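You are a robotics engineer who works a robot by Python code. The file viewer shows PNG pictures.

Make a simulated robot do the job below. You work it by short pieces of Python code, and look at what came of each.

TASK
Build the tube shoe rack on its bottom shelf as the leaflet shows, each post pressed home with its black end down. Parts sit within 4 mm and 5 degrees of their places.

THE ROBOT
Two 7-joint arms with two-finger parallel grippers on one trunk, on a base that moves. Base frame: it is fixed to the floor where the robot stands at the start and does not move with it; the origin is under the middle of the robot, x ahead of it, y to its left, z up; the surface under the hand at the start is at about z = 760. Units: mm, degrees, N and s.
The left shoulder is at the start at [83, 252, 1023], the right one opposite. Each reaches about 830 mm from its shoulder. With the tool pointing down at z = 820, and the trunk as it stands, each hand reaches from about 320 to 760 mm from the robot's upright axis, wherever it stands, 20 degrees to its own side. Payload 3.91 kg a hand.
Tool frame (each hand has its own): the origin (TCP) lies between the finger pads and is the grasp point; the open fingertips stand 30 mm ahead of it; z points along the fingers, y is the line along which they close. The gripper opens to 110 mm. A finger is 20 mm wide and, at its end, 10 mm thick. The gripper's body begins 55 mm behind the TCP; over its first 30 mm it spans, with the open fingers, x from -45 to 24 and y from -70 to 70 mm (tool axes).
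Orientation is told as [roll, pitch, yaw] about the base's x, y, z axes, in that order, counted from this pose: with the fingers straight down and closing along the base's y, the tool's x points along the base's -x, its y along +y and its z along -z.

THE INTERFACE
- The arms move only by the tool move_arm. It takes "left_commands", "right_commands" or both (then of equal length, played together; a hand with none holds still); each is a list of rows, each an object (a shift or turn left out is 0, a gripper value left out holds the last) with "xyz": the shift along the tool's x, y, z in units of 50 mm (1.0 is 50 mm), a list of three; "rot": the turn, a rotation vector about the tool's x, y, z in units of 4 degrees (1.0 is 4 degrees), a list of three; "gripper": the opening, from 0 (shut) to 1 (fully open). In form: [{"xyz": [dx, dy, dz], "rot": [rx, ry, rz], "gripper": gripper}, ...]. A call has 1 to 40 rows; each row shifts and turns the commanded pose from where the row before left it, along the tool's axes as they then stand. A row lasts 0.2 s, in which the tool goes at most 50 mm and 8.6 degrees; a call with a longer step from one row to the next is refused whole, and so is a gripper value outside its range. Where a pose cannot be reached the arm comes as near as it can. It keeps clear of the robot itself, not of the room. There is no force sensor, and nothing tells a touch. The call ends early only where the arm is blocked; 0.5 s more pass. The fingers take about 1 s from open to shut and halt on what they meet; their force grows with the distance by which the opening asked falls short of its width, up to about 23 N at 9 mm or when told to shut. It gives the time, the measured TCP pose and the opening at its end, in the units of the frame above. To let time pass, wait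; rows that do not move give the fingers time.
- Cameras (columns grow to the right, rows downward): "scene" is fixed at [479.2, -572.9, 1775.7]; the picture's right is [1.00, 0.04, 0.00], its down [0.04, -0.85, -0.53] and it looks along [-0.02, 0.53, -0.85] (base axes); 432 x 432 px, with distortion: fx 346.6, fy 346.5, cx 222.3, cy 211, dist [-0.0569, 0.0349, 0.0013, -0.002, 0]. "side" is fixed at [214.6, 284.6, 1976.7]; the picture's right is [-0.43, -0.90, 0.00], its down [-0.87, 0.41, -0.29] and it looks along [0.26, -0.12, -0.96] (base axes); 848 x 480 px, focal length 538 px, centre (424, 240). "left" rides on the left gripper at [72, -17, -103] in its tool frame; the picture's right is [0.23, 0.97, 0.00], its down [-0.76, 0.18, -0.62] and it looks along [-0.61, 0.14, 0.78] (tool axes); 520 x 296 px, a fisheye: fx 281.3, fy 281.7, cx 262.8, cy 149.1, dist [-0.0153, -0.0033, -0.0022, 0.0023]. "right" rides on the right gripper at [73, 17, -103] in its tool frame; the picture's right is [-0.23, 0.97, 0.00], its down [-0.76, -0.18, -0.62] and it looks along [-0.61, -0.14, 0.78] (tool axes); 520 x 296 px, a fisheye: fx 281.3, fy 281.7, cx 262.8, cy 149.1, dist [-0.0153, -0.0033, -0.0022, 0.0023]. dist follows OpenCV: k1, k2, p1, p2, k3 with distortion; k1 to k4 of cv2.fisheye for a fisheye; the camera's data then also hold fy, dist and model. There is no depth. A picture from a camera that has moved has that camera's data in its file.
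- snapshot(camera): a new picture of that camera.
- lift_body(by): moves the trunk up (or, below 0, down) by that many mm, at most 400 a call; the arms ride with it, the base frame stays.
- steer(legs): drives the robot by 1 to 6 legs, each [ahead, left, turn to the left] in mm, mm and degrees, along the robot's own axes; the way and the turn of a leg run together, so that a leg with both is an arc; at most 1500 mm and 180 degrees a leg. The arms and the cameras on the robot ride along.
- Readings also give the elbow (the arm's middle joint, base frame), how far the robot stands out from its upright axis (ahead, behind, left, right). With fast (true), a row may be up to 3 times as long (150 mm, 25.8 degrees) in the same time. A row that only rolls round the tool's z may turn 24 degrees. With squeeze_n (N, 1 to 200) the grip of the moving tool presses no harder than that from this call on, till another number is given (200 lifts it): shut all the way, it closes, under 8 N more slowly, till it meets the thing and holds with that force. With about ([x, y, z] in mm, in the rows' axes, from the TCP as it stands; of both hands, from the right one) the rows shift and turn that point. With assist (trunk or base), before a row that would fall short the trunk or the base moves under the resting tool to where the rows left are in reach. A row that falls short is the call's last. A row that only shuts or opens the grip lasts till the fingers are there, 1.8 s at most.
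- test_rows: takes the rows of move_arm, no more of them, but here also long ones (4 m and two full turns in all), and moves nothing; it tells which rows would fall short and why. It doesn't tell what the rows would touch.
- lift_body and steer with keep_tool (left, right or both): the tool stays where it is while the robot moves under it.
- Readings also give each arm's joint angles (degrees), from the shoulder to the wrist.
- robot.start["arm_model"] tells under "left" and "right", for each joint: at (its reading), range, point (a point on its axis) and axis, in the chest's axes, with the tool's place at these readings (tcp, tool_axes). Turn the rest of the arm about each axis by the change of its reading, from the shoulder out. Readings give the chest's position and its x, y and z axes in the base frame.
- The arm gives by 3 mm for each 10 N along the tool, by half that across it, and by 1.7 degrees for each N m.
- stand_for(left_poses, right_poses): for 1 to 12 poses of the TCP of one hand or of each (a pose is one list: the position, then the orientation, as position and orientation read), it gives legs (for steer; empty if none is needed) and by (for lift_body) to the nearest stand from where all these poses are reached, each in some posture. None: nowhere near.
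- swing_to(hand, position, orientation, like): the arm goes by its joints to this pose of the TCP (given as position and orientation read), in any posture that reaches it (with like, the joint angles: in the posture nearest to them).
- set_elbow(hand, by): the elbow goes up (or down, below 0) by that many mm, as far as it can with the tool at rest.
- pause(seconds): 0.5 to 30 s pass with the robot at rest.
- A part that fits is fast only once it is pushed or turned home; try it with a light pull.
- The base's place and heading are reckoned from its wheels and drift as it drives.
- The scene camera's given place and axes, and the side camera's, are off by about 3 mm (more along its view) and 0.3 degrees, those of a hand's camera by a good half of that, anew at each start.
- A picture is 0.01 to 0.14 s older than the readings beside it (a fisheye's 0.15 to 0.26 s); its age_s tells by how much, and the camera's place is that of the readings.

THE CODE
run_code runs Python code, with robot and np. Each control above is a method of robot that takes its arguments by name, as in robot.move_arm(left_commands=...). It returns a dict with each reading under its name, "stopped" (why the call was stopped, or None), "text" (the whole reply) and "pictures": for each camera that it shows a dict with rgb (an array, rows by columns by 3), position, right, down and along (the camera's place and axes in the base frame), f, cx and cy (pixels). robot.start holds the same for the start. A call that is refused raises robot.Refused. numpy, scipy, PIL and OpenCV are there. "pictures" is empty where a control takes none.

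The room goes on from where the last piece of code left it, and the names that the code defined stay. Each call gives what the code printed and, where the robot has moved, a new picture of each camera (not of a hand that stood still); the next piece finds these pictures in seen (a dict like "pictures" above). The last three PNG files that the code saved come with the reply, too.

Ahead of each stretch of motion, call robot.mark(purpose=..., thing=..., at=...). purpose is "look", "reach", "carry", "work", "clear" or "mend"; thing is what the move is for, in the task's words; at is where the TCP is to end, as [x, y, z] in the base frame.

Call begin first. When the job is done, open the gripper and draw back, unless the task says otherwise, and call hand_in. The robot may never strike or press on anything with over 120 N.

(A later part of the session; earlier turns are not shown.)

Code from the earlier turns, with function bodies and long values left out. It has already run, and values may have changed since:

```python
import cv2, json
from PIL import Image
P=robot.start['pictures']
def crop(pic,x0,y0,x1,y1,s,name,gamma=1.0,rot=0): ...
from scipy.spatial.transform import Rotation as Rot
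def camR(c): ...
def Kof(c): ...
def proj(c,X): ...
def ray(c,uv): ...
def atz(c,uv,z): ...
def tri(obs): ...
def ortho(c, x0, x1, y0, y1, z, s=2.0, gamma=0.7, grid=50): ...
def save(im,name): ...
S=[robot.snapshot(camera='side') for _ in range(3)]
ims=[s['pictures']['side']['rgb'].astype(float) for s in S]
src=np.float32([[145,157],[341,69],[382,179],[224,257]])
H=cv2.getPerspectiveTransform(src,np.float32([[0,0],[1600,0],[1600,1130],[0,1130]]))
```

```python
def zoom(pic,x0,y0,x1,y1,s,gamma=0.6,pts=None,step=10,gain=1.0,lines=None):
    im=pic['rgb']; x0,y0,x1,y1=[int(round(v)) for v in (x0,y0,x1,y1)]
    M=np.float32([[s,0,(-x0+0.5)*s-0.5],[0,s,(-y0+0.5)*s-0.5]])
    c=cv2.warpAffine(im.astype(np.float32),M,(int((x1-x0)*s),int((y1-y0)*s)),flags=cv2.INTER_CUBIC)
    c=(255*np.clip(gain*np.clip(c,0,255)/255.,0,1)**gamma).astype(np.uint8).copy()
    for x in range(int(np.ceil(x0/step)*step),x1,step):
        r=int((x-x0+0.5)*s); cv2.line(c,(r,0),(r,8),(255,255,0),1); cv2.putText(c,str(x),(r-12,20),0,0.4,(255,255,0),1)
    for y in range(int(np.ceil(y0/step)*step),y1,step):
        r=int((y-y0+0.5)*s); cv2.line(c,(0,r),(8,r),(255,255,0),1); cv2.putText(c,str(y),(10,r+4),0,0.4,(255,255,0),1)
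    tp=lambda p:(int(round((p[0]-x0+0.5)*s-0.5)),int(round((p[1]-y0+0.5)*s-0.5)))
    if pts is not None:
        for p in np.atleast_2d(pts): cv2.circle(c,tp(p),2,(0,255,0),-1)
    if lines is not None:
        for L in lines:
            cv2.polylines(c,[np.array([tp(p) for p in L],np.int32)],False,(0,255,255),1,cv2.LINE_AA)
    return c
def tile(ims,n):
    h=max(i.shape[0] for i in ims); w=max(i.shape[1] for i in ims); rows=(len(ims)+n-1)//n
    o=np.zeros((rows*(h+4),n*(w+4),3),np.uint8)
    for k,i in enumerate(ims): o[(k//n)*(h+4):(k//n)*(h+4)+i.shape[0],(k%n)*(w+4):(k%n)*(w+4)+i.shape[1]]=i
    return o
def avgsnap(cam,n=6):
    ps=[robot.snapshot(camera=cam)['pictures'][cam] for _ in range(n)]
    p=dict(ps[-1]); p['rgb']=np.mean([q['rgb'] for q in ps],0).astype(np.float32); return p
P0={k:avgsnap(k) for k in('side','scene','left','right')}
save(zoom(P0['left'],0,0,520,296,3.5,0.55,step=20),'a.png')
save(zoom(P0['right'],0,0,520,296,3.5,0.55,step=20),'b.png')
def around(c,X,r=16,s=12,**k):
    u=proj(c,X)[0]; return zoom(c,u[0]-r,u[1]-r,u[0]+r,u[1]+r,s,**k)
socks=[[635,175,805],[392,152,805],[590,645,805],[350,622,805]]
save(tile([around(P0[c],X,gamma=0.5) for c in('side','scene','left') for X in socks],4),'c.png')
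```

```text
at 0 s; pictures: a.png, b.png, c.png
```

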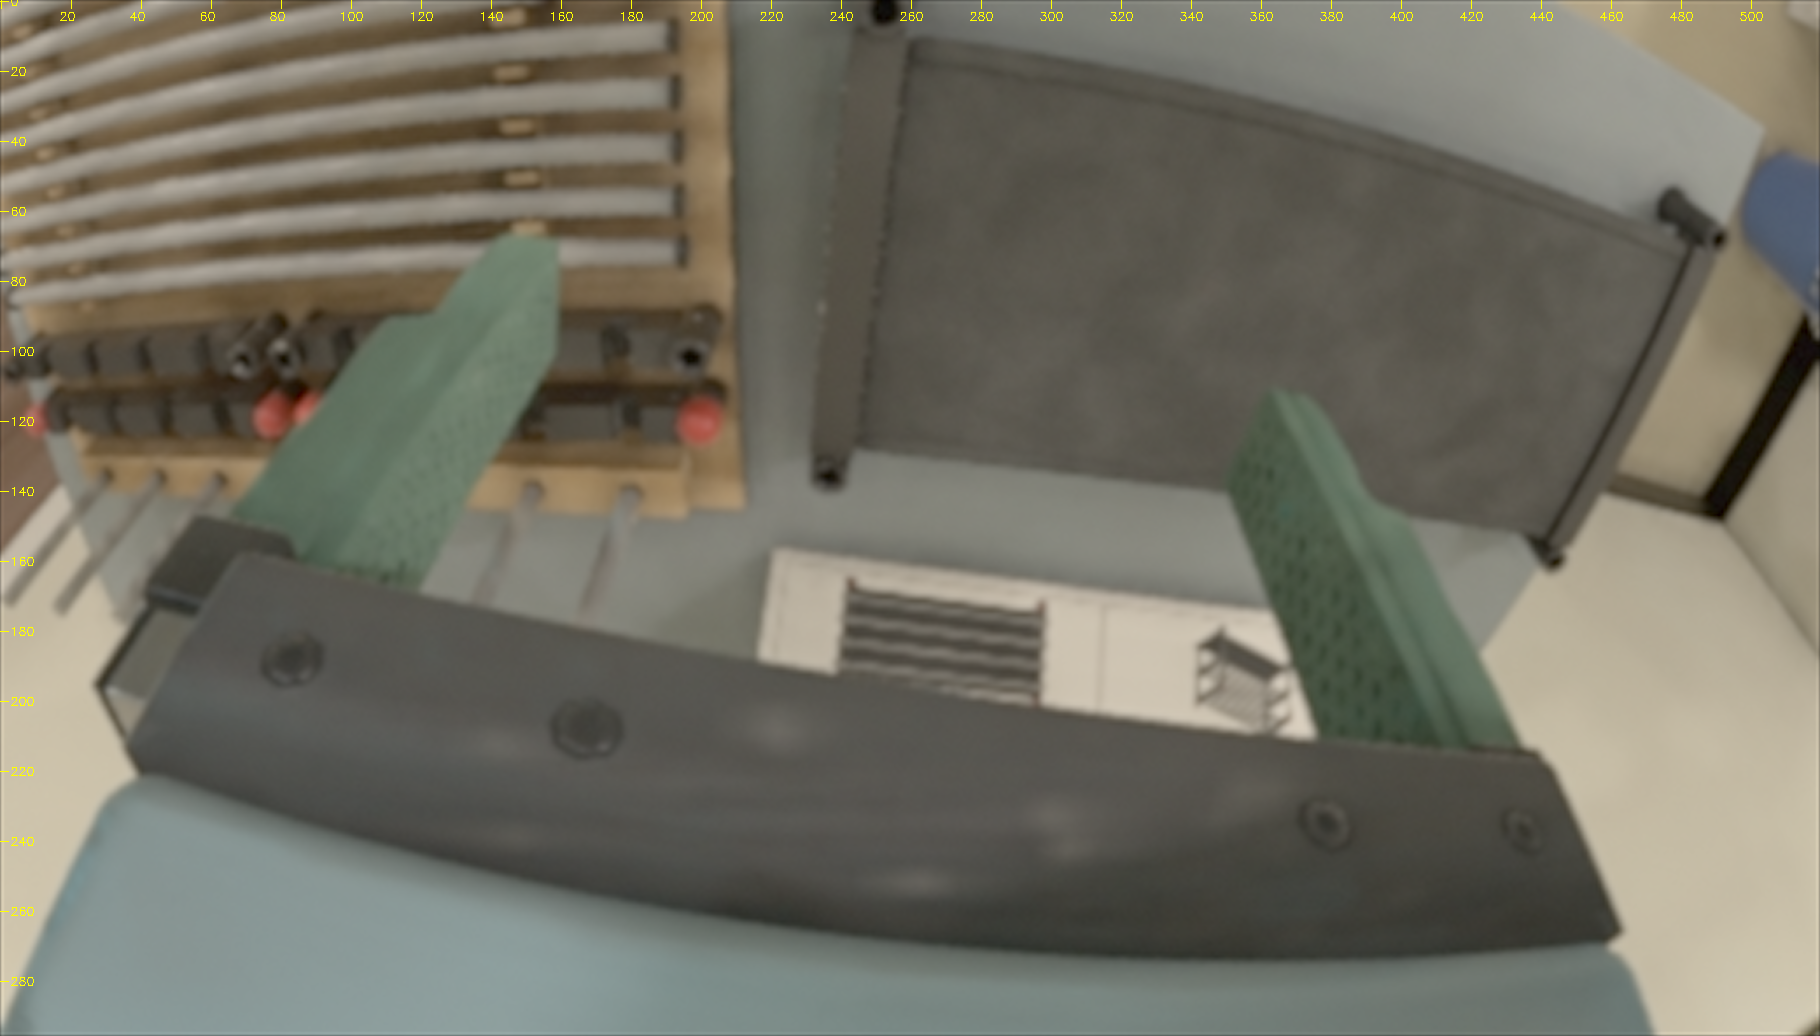

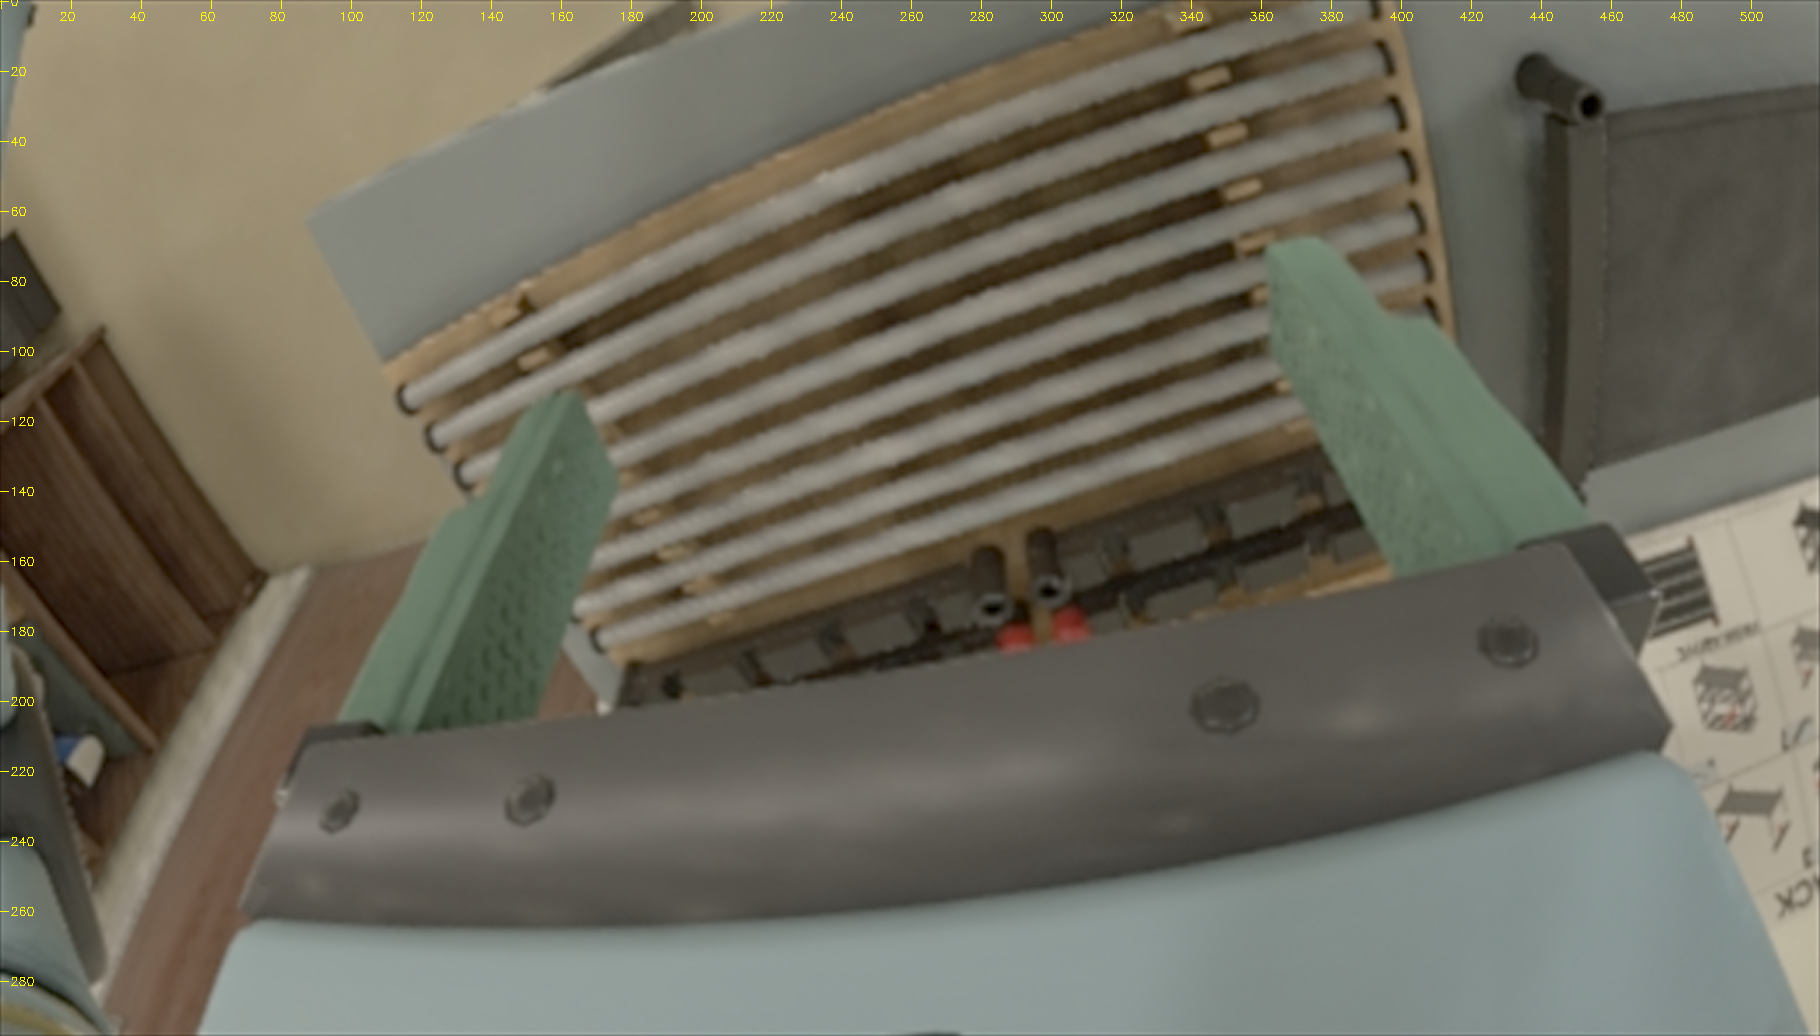

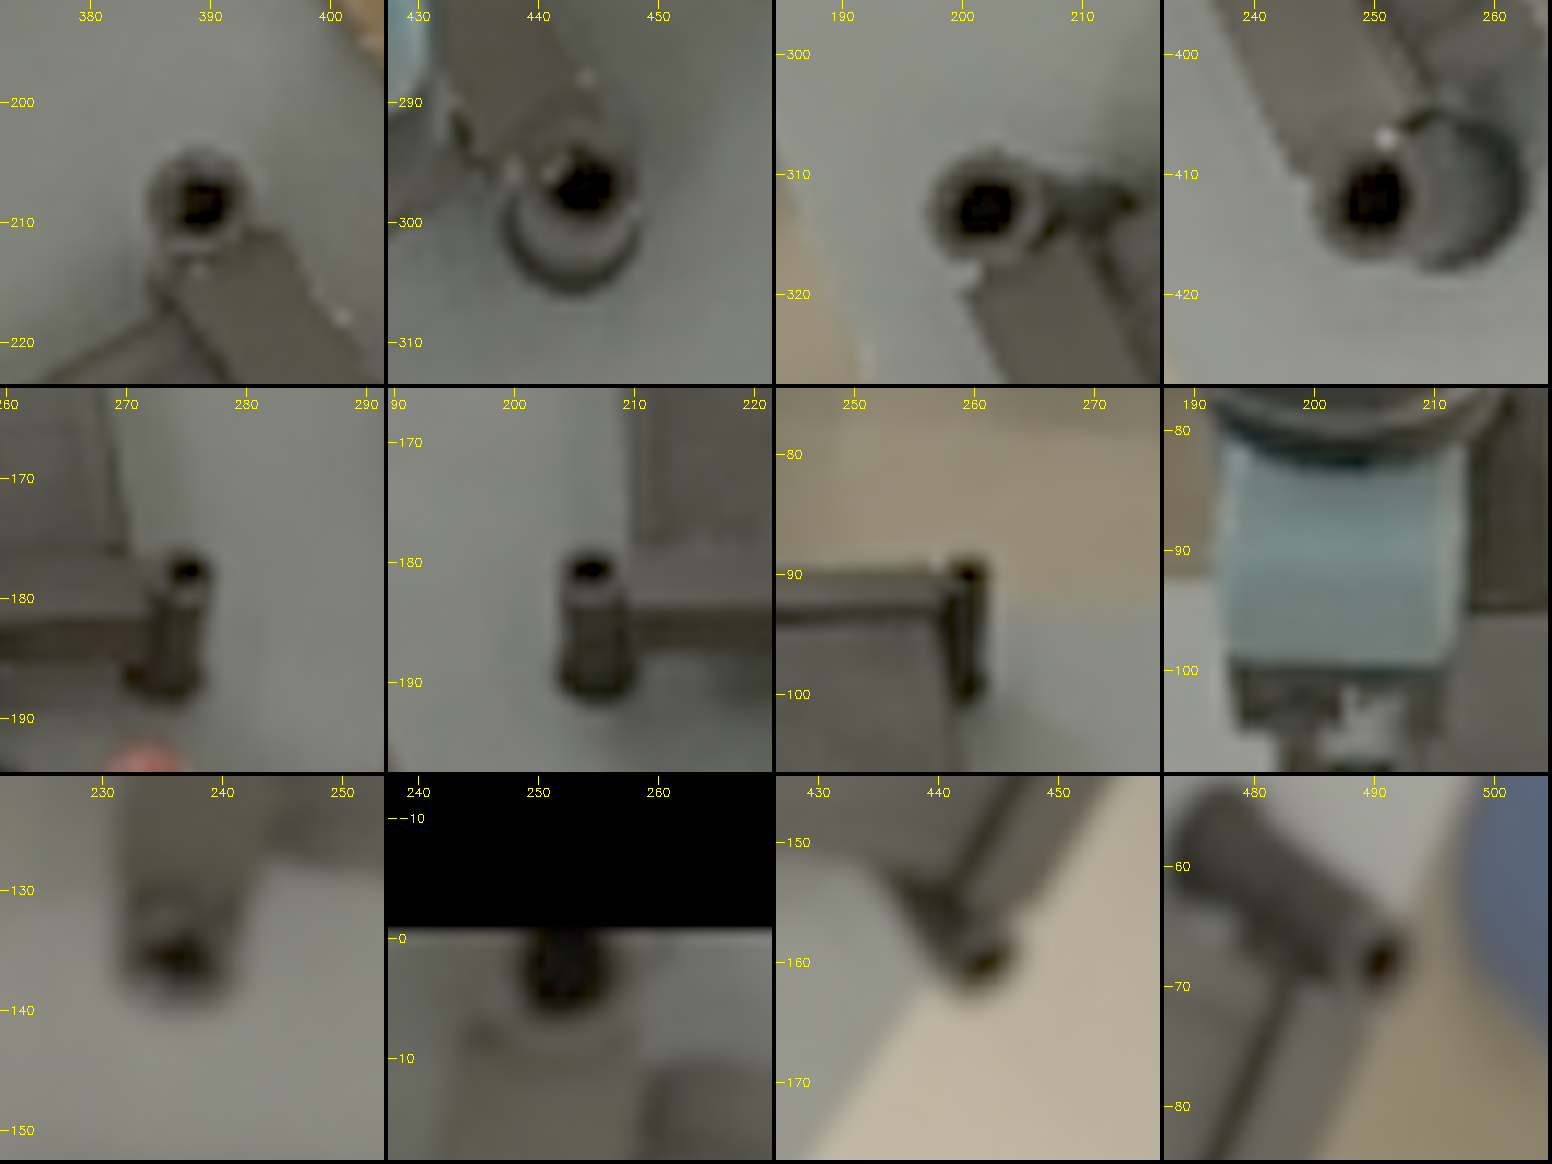

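```python
sd,sc,lf,rt=[P0[k] for k in('side','scene','left','right')]
obs={'FR':[(sd,[389.2,208.3]),(sc,[275.1,177.7]),(lf,[236.3,135.8])],
'NR':[(sd,[443.8,297.0]),(sc,[206.3,180.7]),(lf,[252.2,2.7]),(rt,[453.5,29.5])],
'FL':[(sd,[202.0,312.9]),(sc,[259.5,90]),(lf,[443.6,160.1])],
'NL':[(sd,[249.9,412.2]),(lf,[490.4,67.8])]}
SK={}
for k,o in obs.items():
    X,r=tri(o); SK[k]=X; print(k,X,r)
for a,b in(('FR','NR'),('FL','NL'),('FR','FL'),('NR','NL')): d=SK[a]-SK[b]; print(a,b,np.linalg.norm(d),np.degrees(np.arctan2(d[1],d[0])))
save(zoom(sd,395,40,625,220,8,0.7),'a.png')
save(zoom(sc,240,175,365,375,8,0.7),'b.png')
```

```text
FR [631.4 173.5 810.8] [array([ 0.6, -0.1]), array([-0.3,  0.4]), array([1.2, 1.1])]
NR [392.9 150.1 809.3] [array([ 0.7, -0.5]), array([0.1, 0.6]), array([0.5, 1.3]), array([ 1.4, -1.4])]
FL [586.  641.8 810.2] [array([0.1, 0.2]), array([0.1, 0.2]), array([0.3, 0.4])]
NL [346.5 618.8 810.4] [array([0.3, 0.7]), array([-0.2,  0.7])]
FR NR 239.5856742745553 5.597178851978203
FL NL 240.55629338592502 5.491177569918844
FR FL 470.54169828405253 -84.46450133814919
NR NL 470.9875672277964 -84.3459011870239
at 0 s; pictures: a.png, b.png
```

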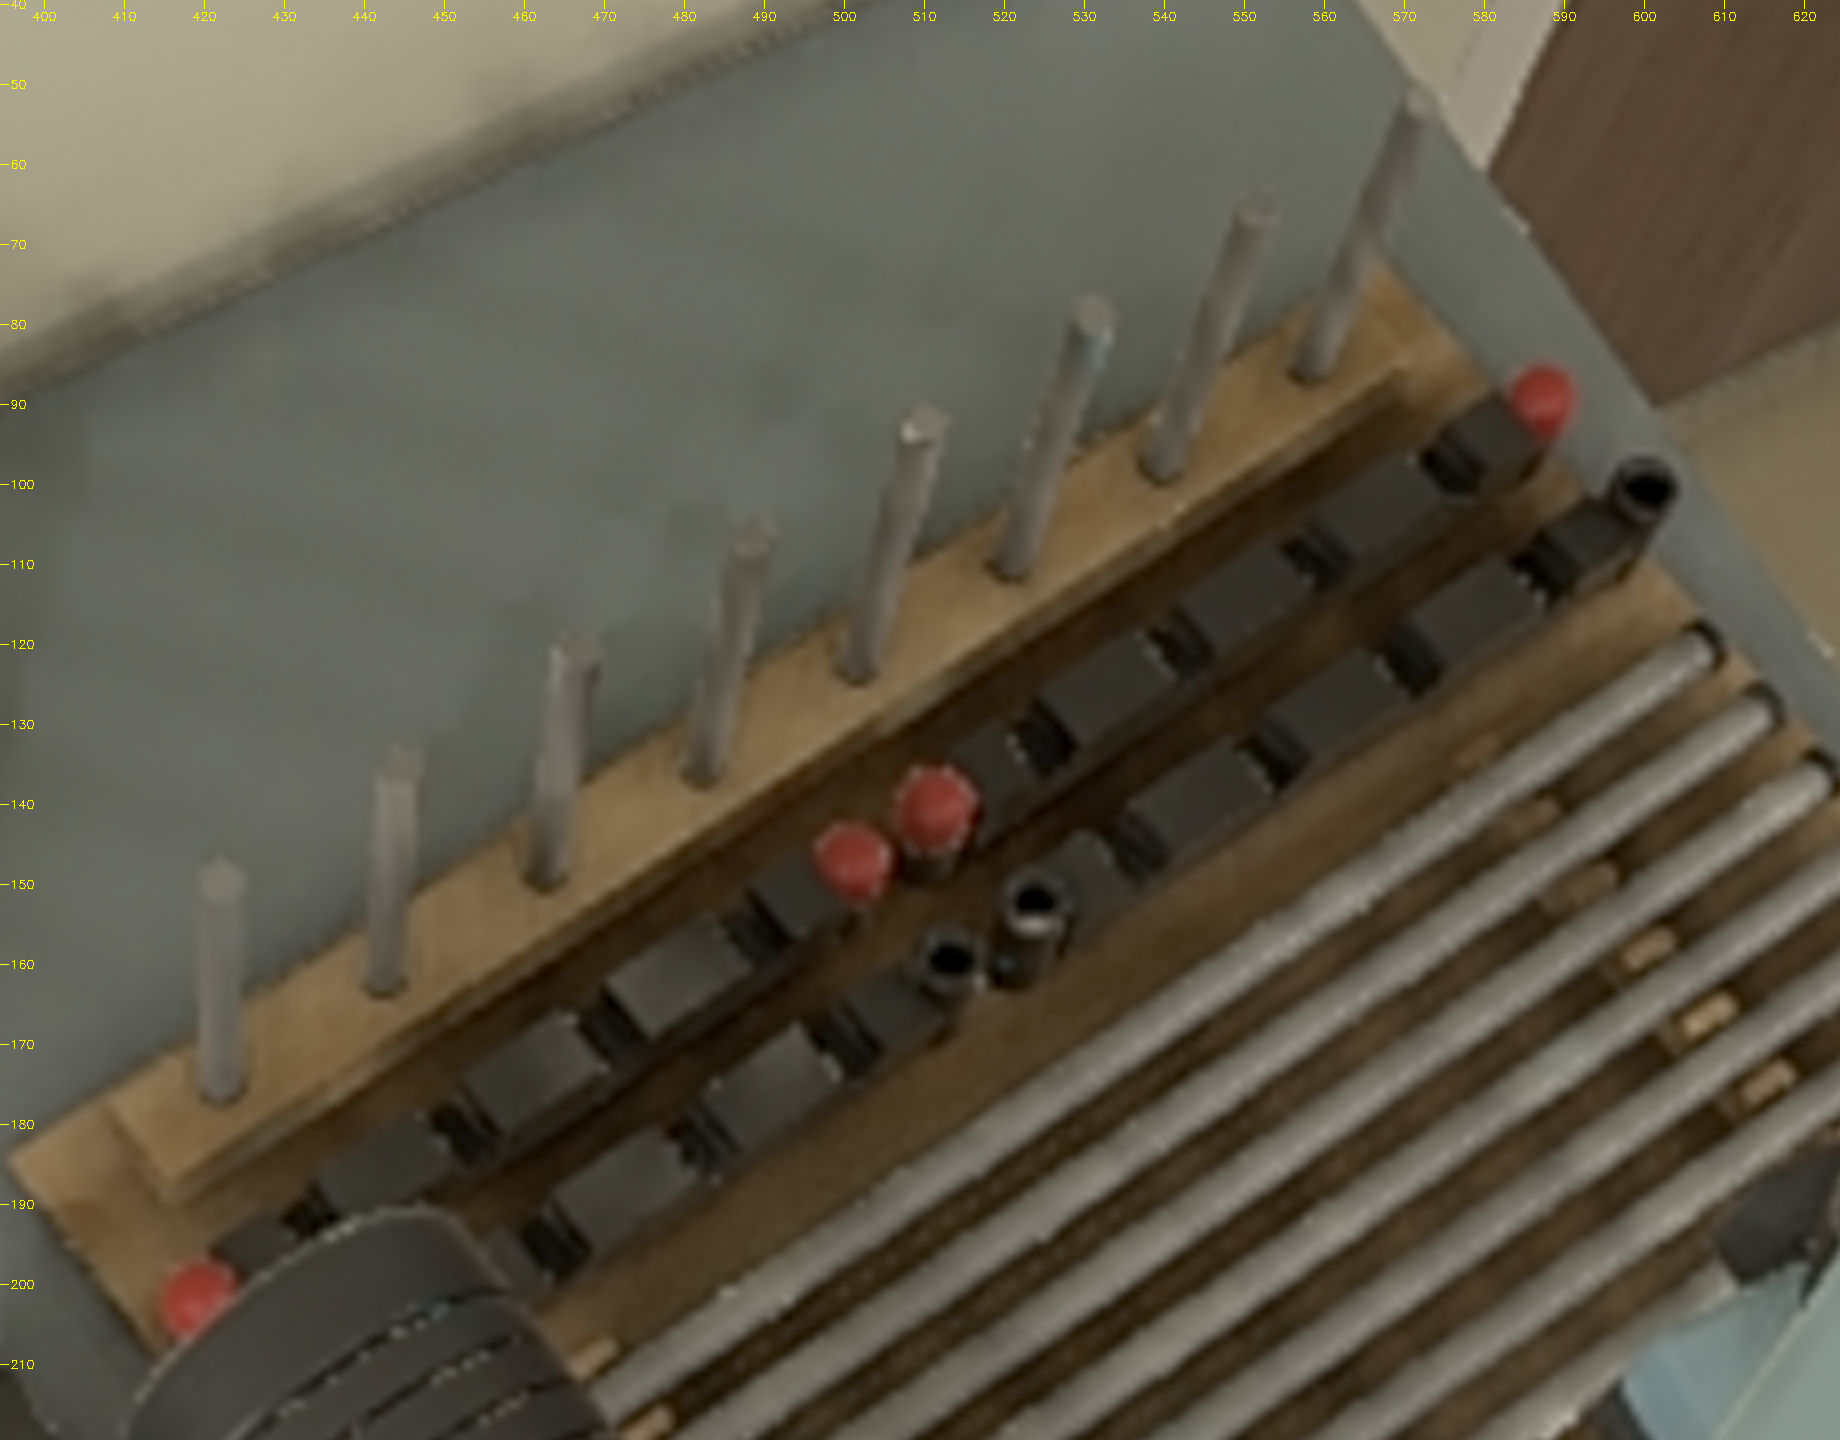

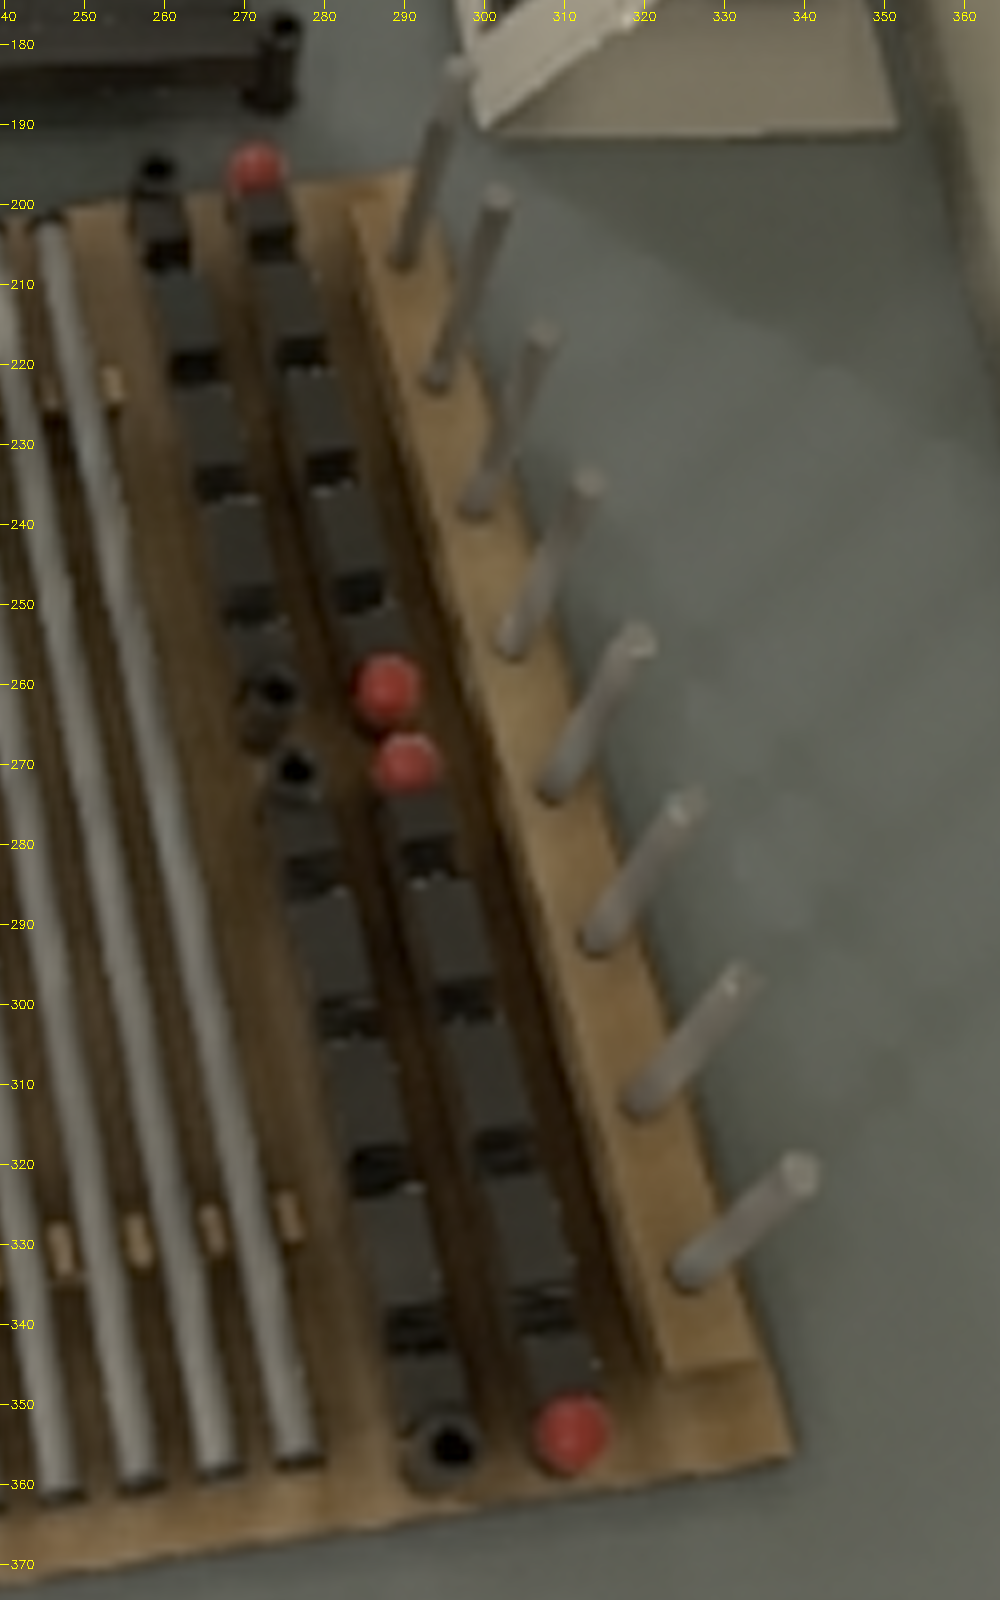

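```python
zs=lambda p:[395+p[0]/8-0.44,40+p[1]/8-0.44]
zc=lambda p:[240+p[0]/8-0.44,175+p[1]/8-0.44]
zl=lambda p:[p[0]/3.5-0.36,p[1]/3.5-0.36]
tops_s=[(222,880),(401,762),(575,652),(752,538),(926,425),(1094,316),(1256,215),(1419,104)]
tops_c=[(460,66),(500,198),(543,337),(589,483),(637,639),(686,804),(740,980),(801,1172)]
bot_s=[(221,1087),(384,978),(545,872),(702,768),(858,665),(1012,562),(1161,465),(1309,365)]
bot_c=[(403,258),(437,380),(475,507),(513,646),(553,789),(597,940),(641,1103),(689,1276)]
PT=[];PB=[]
for i in range(8):
    X,r=tri([(sd,zs(tops_s[i])),(sc,zc(tops_c[i]))]); Y,r2=tri([(sd,zs(bot_s[i])),(sc,zc(bot_c[i]))]); PT.append(X);PB.append(Y); print(i,X,r,Y,r2)
print('rails')
for n,o in {'midA_L':[(sc,zc((156,169))),(lf,zl((691,356)))],
 'midA_R':[(sd,zs((950,960))),(sc,zc((277,691))),(lf,zl((285,352))),(rt,zl((1048,589)))],
 'midB_L':[(sd,zs((1035,900))),(sc,zc((296,770))),(lf,zl((241,359))),(rt,zl((993,606)))],
 'midB_R':[(sd,zs((1648,488))),(sc,zc((451,1445)))],
 'topA_L':[(sd,zs((198,1297))),(sc,zc((257,167))),(lf,zl((699,421)))],
 'topA_R':[(sd,zs((853,860))),(sc,zc((387,688)))],
 'topB_L':[(sd,zs((935,806))),(sc,zc((407,762)))],
 'topB_R':[(sd,zs((1543,400))),(sc,zc((572,1432)))],
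 'tube7_R':[(sd,zs((1706,645))),(sc,zc((299,1460))),(rt,zl((597,637)))],
 'tube7_L':[(sc,zc((50,216))),(lf,zl((684,249)))],
 'traycorner':[(sd,zs((8,1158))),(sc,zc((415,170))),(lf,zl((744,504)))],
 }.items(): print(n,*tri(o))
print('table',tri([(sd,[247,458]),(lf,zl((1765,128)))]), tri([(sc,[167,380]),(rt,zl((307,218)))]))
print('leaflet',[tri([(sd,a),(sc,b)]) for a,b in(([145,157],[338.5,56]),([341,69],[366,140]),([382,179],[299.5,190.5]),([224,257],[286.5,110.5]))])
```

```text
0 [680.2  67.1 929.3] [array([0.1, 0.1]), array([ 0.1, -0. ])] [680.6  68.  792.2] [array([-0.1, -0.1]), array([-0.1,  0. ])]
1 [691.4   8.1 927.7] [array([0.2, 0.2]), array([ 0.2, -0.1])] [691.2   8.7 792.4] [array([0., 0.]), array([ 0., -0.])]
2 [702.4 -50.  925. ] [array([0.1, 0.1]), array([ 0.1, -0. ])] [701.9 -50.3 793.2] [array([-0.1, -0.1]), array([-0.1,  0. ])]
3 [ 712.9 -109.5  925.6] [array([-0., -0.]), array([-0.,  0.])] [ 713.1 -109.7  791.3] [array([-0. , -0.1]), array([-0.1,  0. ])]
4 [ 723.3 -169.   926.3] [array([-0. , -0.1]), array([-0.,  0.])] [ 723.5 -168.8  791.9] [array([-0.1, -0.1]), array([-0.1,  0. ])]
5 [ 733.5 -227.6  926.5] [array([0., 0.]), array([ 0., -0.])] [ 734.2 -227.9  793.1] [array([-0.1, -0.1]), array([-0.1,  0. ])]
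6 [ 744.2 -285.6  924.4] [array([-0.1, -0.2]), array([-0.2,  0.1])] [ 745.1 -286.9  791. ] [array([-0.1, -0.1]), array([-0.1,  0. ])]
7 [ 756.  -345.3  924.5] [array([-0.1, -0.2]), array([-0.2,  0.1])] [ 756.3 -346.5  790.5] [array([-0., -0.]), array([-0.,  0.])]
rails
midA_L [573.1  93.  813.5] [array([-0.5,  0.3]), array([0.3, 1.1])]
midA_R [ 615.4 -142.8  811.7] [array([1.2, 0.1]), array([-0.7,  0.4]), array([1. , 2.3]), array([ 0.4, -0.5])]
midB_L [ 621.5 -174.2  813.1] [array([1.1, 0.1]), array([-0.6,  0.2]), array([1.4, 1.2]), array([-0.1,  0.4])]
midB_R [ 665.6 -408.3  810.5] [array([-0.2, -0.2]), array([-0.3,  0.1])]
topA_L [617.7 102.3 803.6] [array([1.1, 0.1]), array([-0.3,  0.5]), array([1.6, 1.7])]
topA_R [ 661.6 -133.5  800.9] [array([0.1, 0.2]), array([ 0.1, -0. ])]
topB_L [ 667.  -163.9  801.6] [array([0., 0.]), array([ 0., -0.])]
topB_R [ 709.3 -400.8  800.4] [array([0.1, 0.1]), array([ 0.1, -0. ])]
tube7_R [ 618.7 -411.3  787.9] [array([ 0.5, -0.2]), array([-0.2,  0.2]), array([0.8, 0. ])]
tube7_L [528.3  80.4 792.8] [array([-0.9,  0.5]), array([0.5, 1.9])]
traycorner [694.6 129.9 767.2] [array([1. , 0.5]), array([0.1, 0.3]), array([1.1, 1.1])]
table (array([267.1, 668.6, 764.5]), [array([0.7, 1.1]), array([-0.2,  1.2])]) (array([ 327.8, -475.9,  757. ]), [array([ 0.2, -0.1]), array([-0.2, -0.2])])
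leaflet [(array([ 853.2,  577.8, 1025.8]), [array([0., 0.]), array([ 0., -0.])]), (array([ 872.4,  159.8, 1027.6]), [array([-0.5, -0.9]), array([-0.6,  0.3])]), (array([724.2, 155.5, 766.9]), [array([-0.1, -0.2]), array([-0.1,  0. ])]), (array([701.5, 566.2, 770.8]), [array([-0.1, -0.1]), array([-0.1,  0. ])])]
at 0 s; pictures: none, as the robot has not moved
```

```python
save(zoom(sc,0,0,260,400,4,0.55,step=20),'a.png')
save(zoom(sd,380,150,848,480,3.5,0.6,step=20),'b.png')
L=[[680,67,1060,0,0,10],[713,-110,1060,0,0,10],[713,-110,900,0,0,10],[586,642,900,0,0,5],[346,619,900,0,0,5],[388,-199,810,0,0,100],[573,-165,810,0,0,100],[489,396,960,0,0,95]]
R_=[[756,-346,900,0,0,10],[756,-346,1060,0,0,10],[631,173,900,0,0,5],[631,173,1060,0,0,5],[393,150,900,0,0,5],[393,150,1060,0,0,5]]
for a,b in((L,None),(None,R_),(L[:3],None),([L[0],L[3],L[4]],None)):
    kw={}
    if a: kw['left_poses']=a
    if b: kw['right_poses']=b
    try: print(robot.stand_for(**kw)['text'])
    except Exception as e: print('E',e)
```

```text
legs: [[150.0, 0.0, 0.0], [0.0, 0.0, -30.0]]
by: 0.0
legs: [[150.0, 0.0, 0.0], [0.0, 0.0, 30.0]]
by: 200.0
legs: [[225.0, -150.0, 0.0]]
by: 0.0
legs: [[225.0, 0.0, 0.0]]
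by: 0.0
at 0 s; pictures: scene, side, a.png, b.png
```

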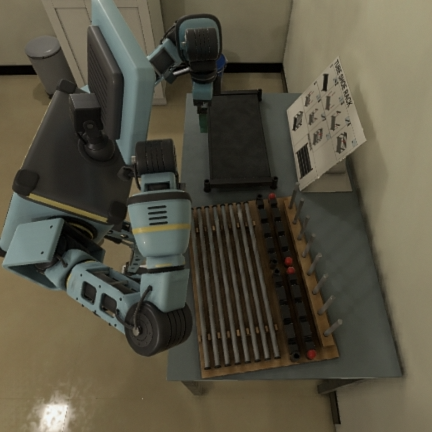

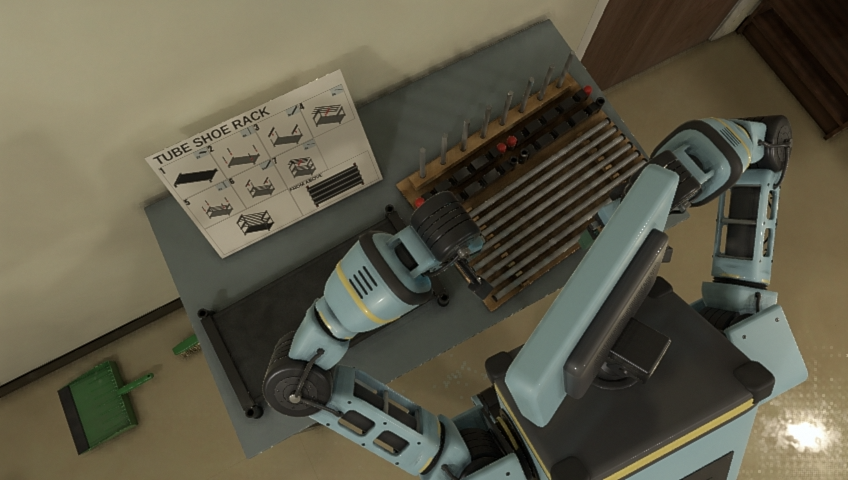

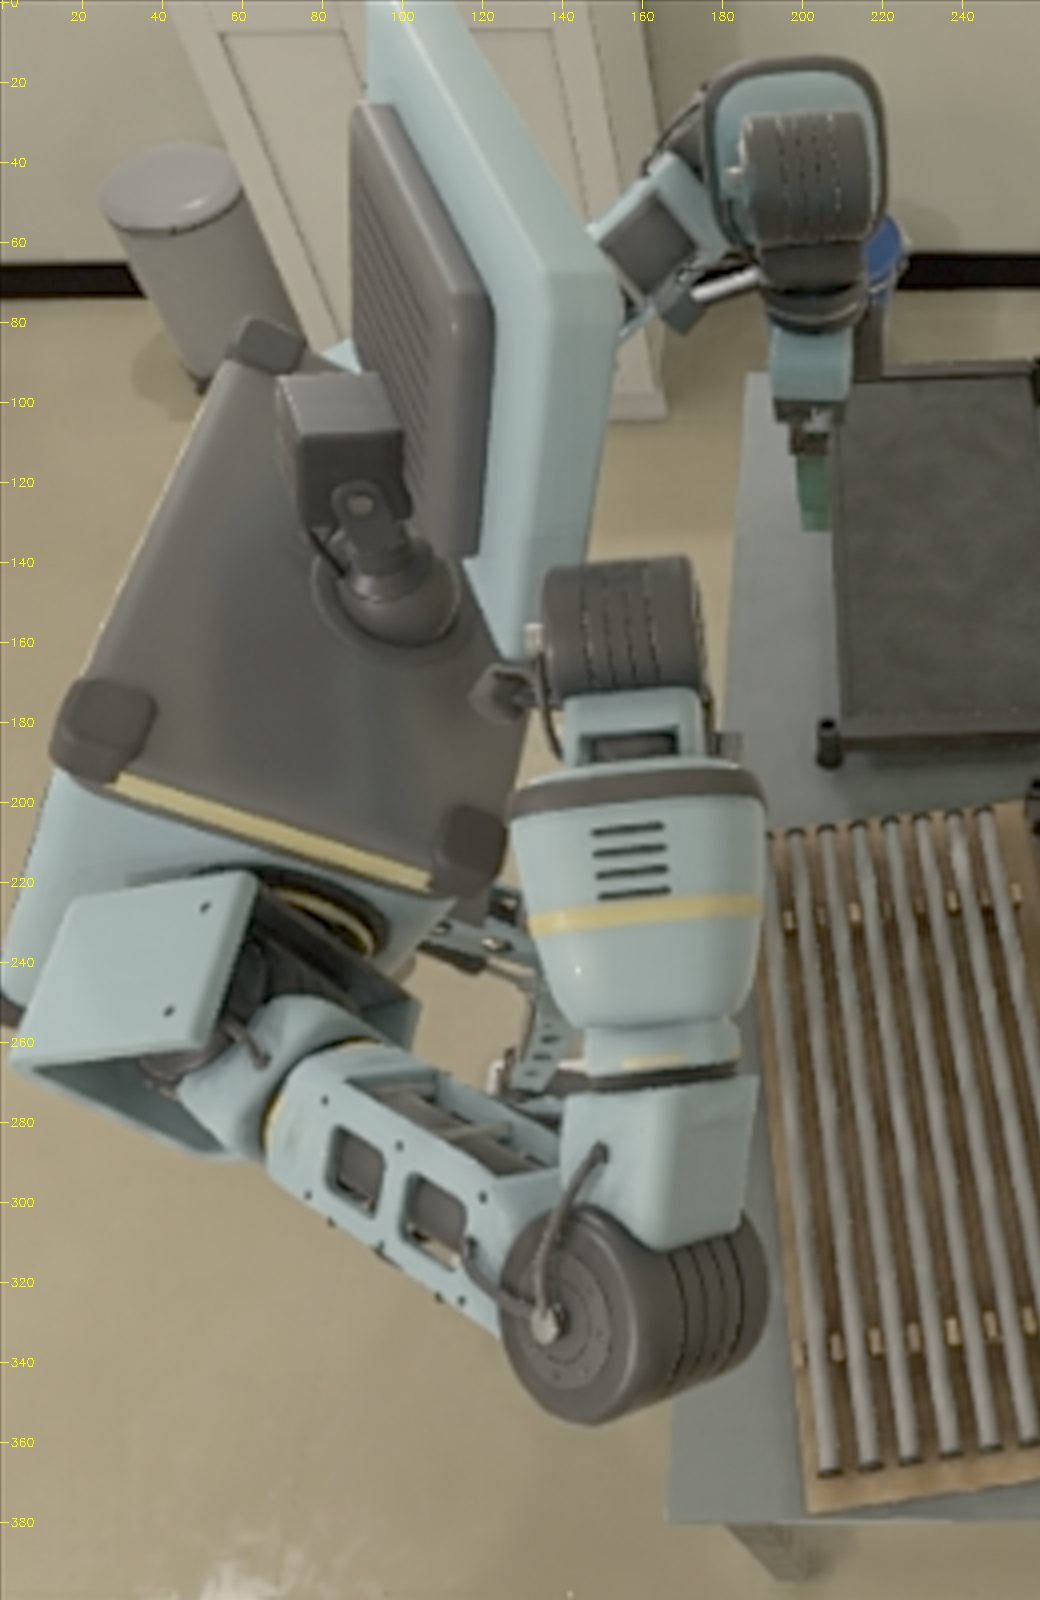

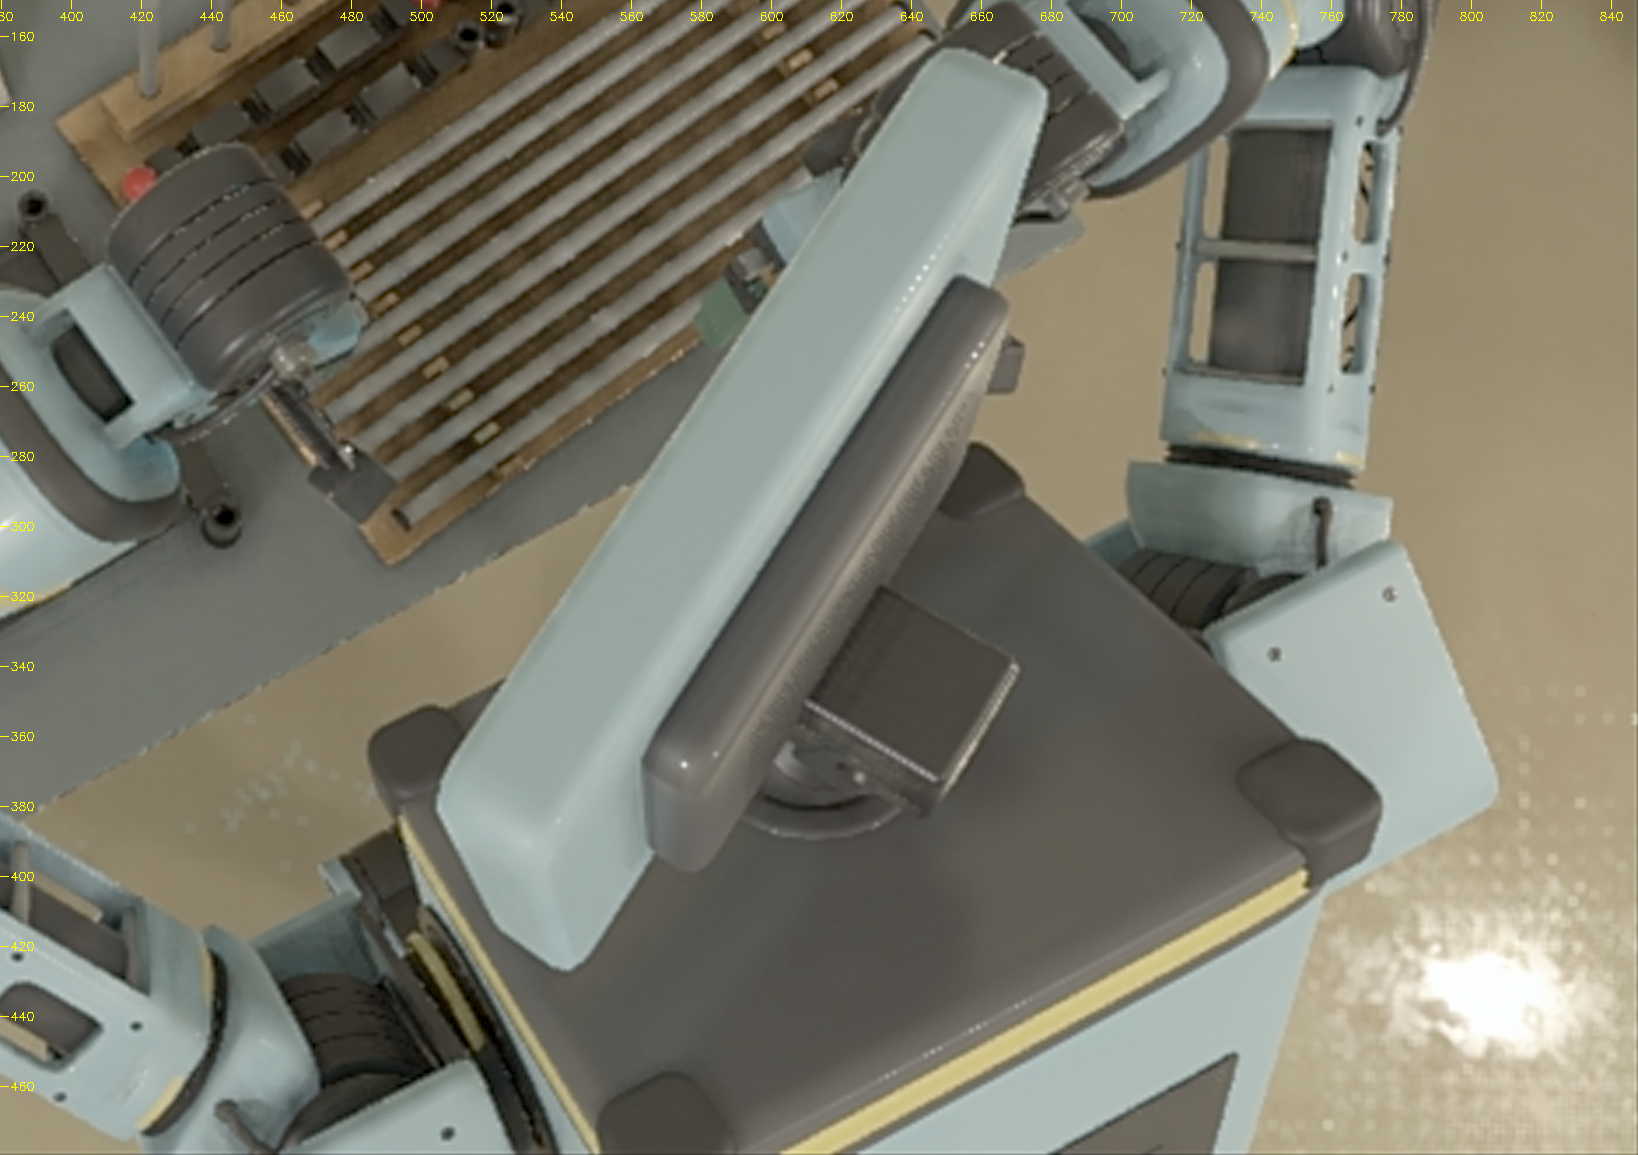

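```python
print('chest FR pad',tri([(sd,[660,287]),(sc,[118,210])]))
print('chest BR pad',tri([(sd,[753,372]),(sc,[27,178])]))
print('chest BL pad',tri([(sd,[568,469]),(sc,[67,84])]))
print('head top R',tri([(sd,[662,172]),(sc,[144,68])]))
print('dustpan',atz(sd,[[100,400],[185,345]],10),'bin',atz(sc,[[55,95]],0),'cab',atz(sc,[[165,104],[100,104]],0))
AM=robot.start['arm_model']
def fk_chest(h,q):
    m=AM[h]; R=np.eye(3); t=np.zeros(3); pts=[]; axs=[]
    for i in range(7):
        a=np.array(m['axis'][i]); a=a/np.linalg.norm(a); p=np.array(m['point'][i])
        pts.append(R@p+t); axs.append(R@a)
        th=np.radians(q[i]-m['at'][i]); Kx=np.array([[0,-a[2],a[1]],[a[2],0,-a[0]],[-a[1],a[0],0]])
        Ri=np.eye(3)+np.sin(th)*Kx+(1-np.cos(th))*Kx@Kx
        t=R@(p-Ri@p)+t; R=R@Ri
    return R@np.array(m['tcp'])+t, R@np.array(m['tool_axes']).T, np.array(pts), np.array(axs)
R0=np.diag([-1.,1,-1])
def Rof(rpy): return Rot.from_euler('xyz',rpy,degrees=True).as_matrix()@R0
def rpyof(R): return Rot.from_matrix(R@R0.T).as_euler('xyz',degrees=True)
st=dict(robot.start)
Cp=np.array(st['chest position']); CR=np.array(st['chest axes']).T
for h in('left','right'):
    p,R,pts,ax=fk_chest(h,st[h+'_joint angles']); print(h,CR@p+Cp,rpyof(CR@R),(pts@CR.T+Cp))
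def pose(h,s=None):
    s=s or st; return np.array(s[h+'_position'],float),Rof(s[h+'_orientation'])
def mkrow(p0,Ra,p1,Rb,g=None):
    r={'xyz':[float(v) for v in Ra.T@(p1-p0)/50],'rot':[float(v) for v in Rot.from_matrix(Ra.T@Rb).as_rotvec(degrees=True)/4]}
    if g is not None: r['gripper']=float(g)
    return r
def test(h,wps,stand=(0,0,0)):
    Rz=Rot.from_euler('z',-stand[2],degrees=True).as_matrix()
    p,R=pose(h); rows=[]
    for w in wps:
        p1=Rz@(np.array(w[:3],float)-[stand[0],stand[1],0]); R1=Rz@Rof(w[3:6]); rows.append(mkrow(p,R,p1,R1)); p,R=p1,R1
    return robot.test_rows(**{h+'_commands':rows})
r=test('left',[[680,67,1060,0,0,10],[680,67,900,0,0,10],[680,67,950,0,0,10],[586,642,950,0,0,5]],(100,0,0)); print(r)
r=test('left',[[388,-199,1000,0,0,-80],[388,-199,810,0,0,-80]],(0,-100,0)); print(r)
```

```text
chest FR pad (array([ 212.3, -150.9, 1087.1]), [array([-1.5, -1.2]), array([-1.3,  0.2])])
chest BR pad (array([  50.3, -148.9, 1200.9]), [array([0.8, 0.5]), array([ 0.6, -0. ])])
chest BL pad (array([  52.8,  149.1, 1207.1]), [array([1. , 0.9]), array([0.7, 0. ])])
head top R (array([ 324.2,  -66.3, 1412.4]), [array([-0.6, -0.6]), array([-0.6,  0.1])])
dustpan [[ 703.4 1308.5   10. ]
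 [ 757.5  979.9   10. ]] bin [[-914.3 1547.6    0. ]] cab [[ -40.8 1471.     0. ]
 [-535.4 1454.8   -0. ]]
left [ 398.8  166.1 1121.6] [ 0. -0.  0.] [[  83.4  181.5 1022.2]
 [  83.4  251.5 1022.2]
 [ 153.6  311.5 1060.3]
 [ 327.8  428.5 1165.6]
 [ 366.2  352.2 1222.7]
 [ 398.7  166.  1311.6]
 [ 398.7  166.  1256.6]]
right [ 335.1 -147.3 1084.5] [-0.1  0.  -0.1] [[  83.4 -182.5 1022.2]
 [  83.4 -252.5 1022.2]
 [ 161.9 -308.5 1048.1]
 [ 353.9 -417.8 1127.7]
 [ 364.8 -333.8 1185.7]
 [ 335.2 -147.  1274.4]
 [ 335.1 -147.1 1219.5]]
{'stopped': None, 'text': 'left hand would fall short: row 4 (row 4: joint 7 at its end (1 is at the shoulder); short by 59.0 mm and 0.0 degrees; another posture of the arm reaches the last pose; with assist the robot looks for a place from which the rows are in reach)', 'left hand would fall short': 'row 4 (row 4: joint 7 at its end (1 is at the shoulder); short by 59.0 mm and 0.0 degrees; another posture of the arm reaches the last pose; with assist the robot looks for a place from which the rows are in reach)', 'pictures': {}}
{'stopped': None, 'text': 'left hand would fall short: row 1, 2 (row 1: the arm would meet the other arm; short by 39.0 mm and 11.0 degrees; another posture of the arm reaches the last pose; with assist the robot looks for a place from which the rows are in reach)', 'left hand would fall short': 'row 1, 2 (row 1: the arm would meet the other arm; short by 39.0 mm and 11.0 degrees; another posture of the arm reaches the last pose; with assist the robot looks for a place from which the rows are in reach)', 'pictures': {}}
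at 0 s; pictures: scene, side
```

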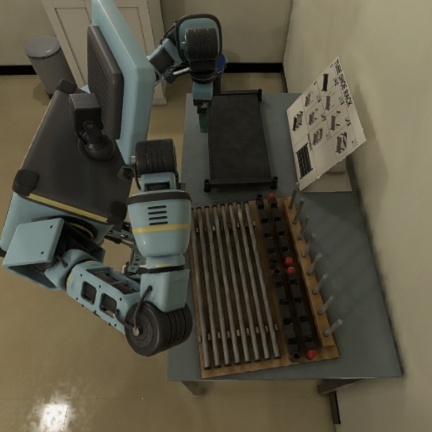

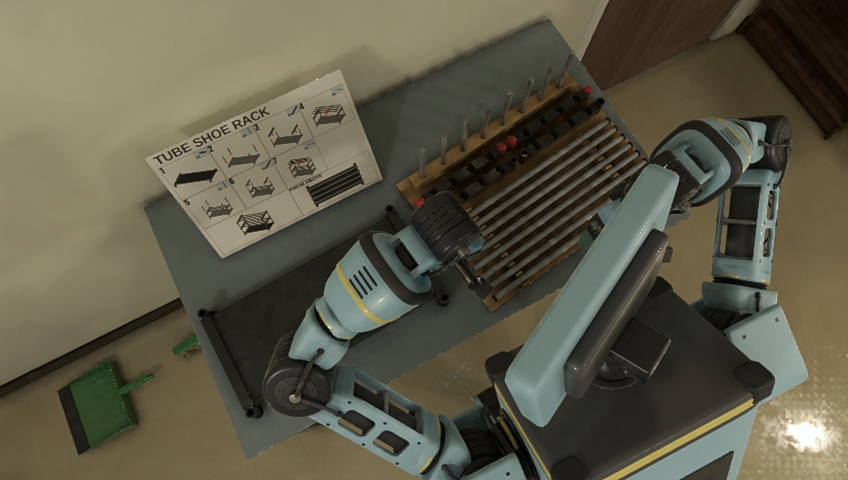

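```python
save(zoom(sc,85,195,185,300,12,0.55,step=10),'a.png')
save(zoom(sd,420,330,540,450,10,0.55,step=10),'b.png')
for uv in([133,238],[135,262],[125,268],[108,230]):
    print(uv,[atz(sc,uv,z)[0] for z in(200,400,600,760,900)])
```

```text
[133, 238] [array([-13.1, 229. , 200. ]), array([ 49.4, 127.3, 400. ]), array([111.9,  25.5, 600. ]), array([161.9, -56. , 760. ]), array([ 205.6, -127.2,  900. ])]
[135, 262] [array([ 20.4,  97.4, 200. ]), array([ 78.7,  12.3, 400. ]), array([136.9, -72.8, 600. ]), array([ 183.5, -140.9,  760. ]), array([ 224.2, -200.4,  900. ])]
[125, 268] [array([-23. ,  63.7, 200. ]), array([ 40.7, -17.1, 400. ]), array([104.5, -97.9, 600. ]), array([ 155.5, -162.6,  760. ]), array([ 200.1, -219.1,  900. ])]
[108, 230] [array([-152.2,  269.8,  200. ]), array([-72.1, 162.9, 400. ]), array([  8.1,  55.9, 600. ]), array([ 72.2, -29.7, 760. ]), array([ 128.3, -104.6,  900. ])]
at 0 s; pictures: a.png, b.png
```

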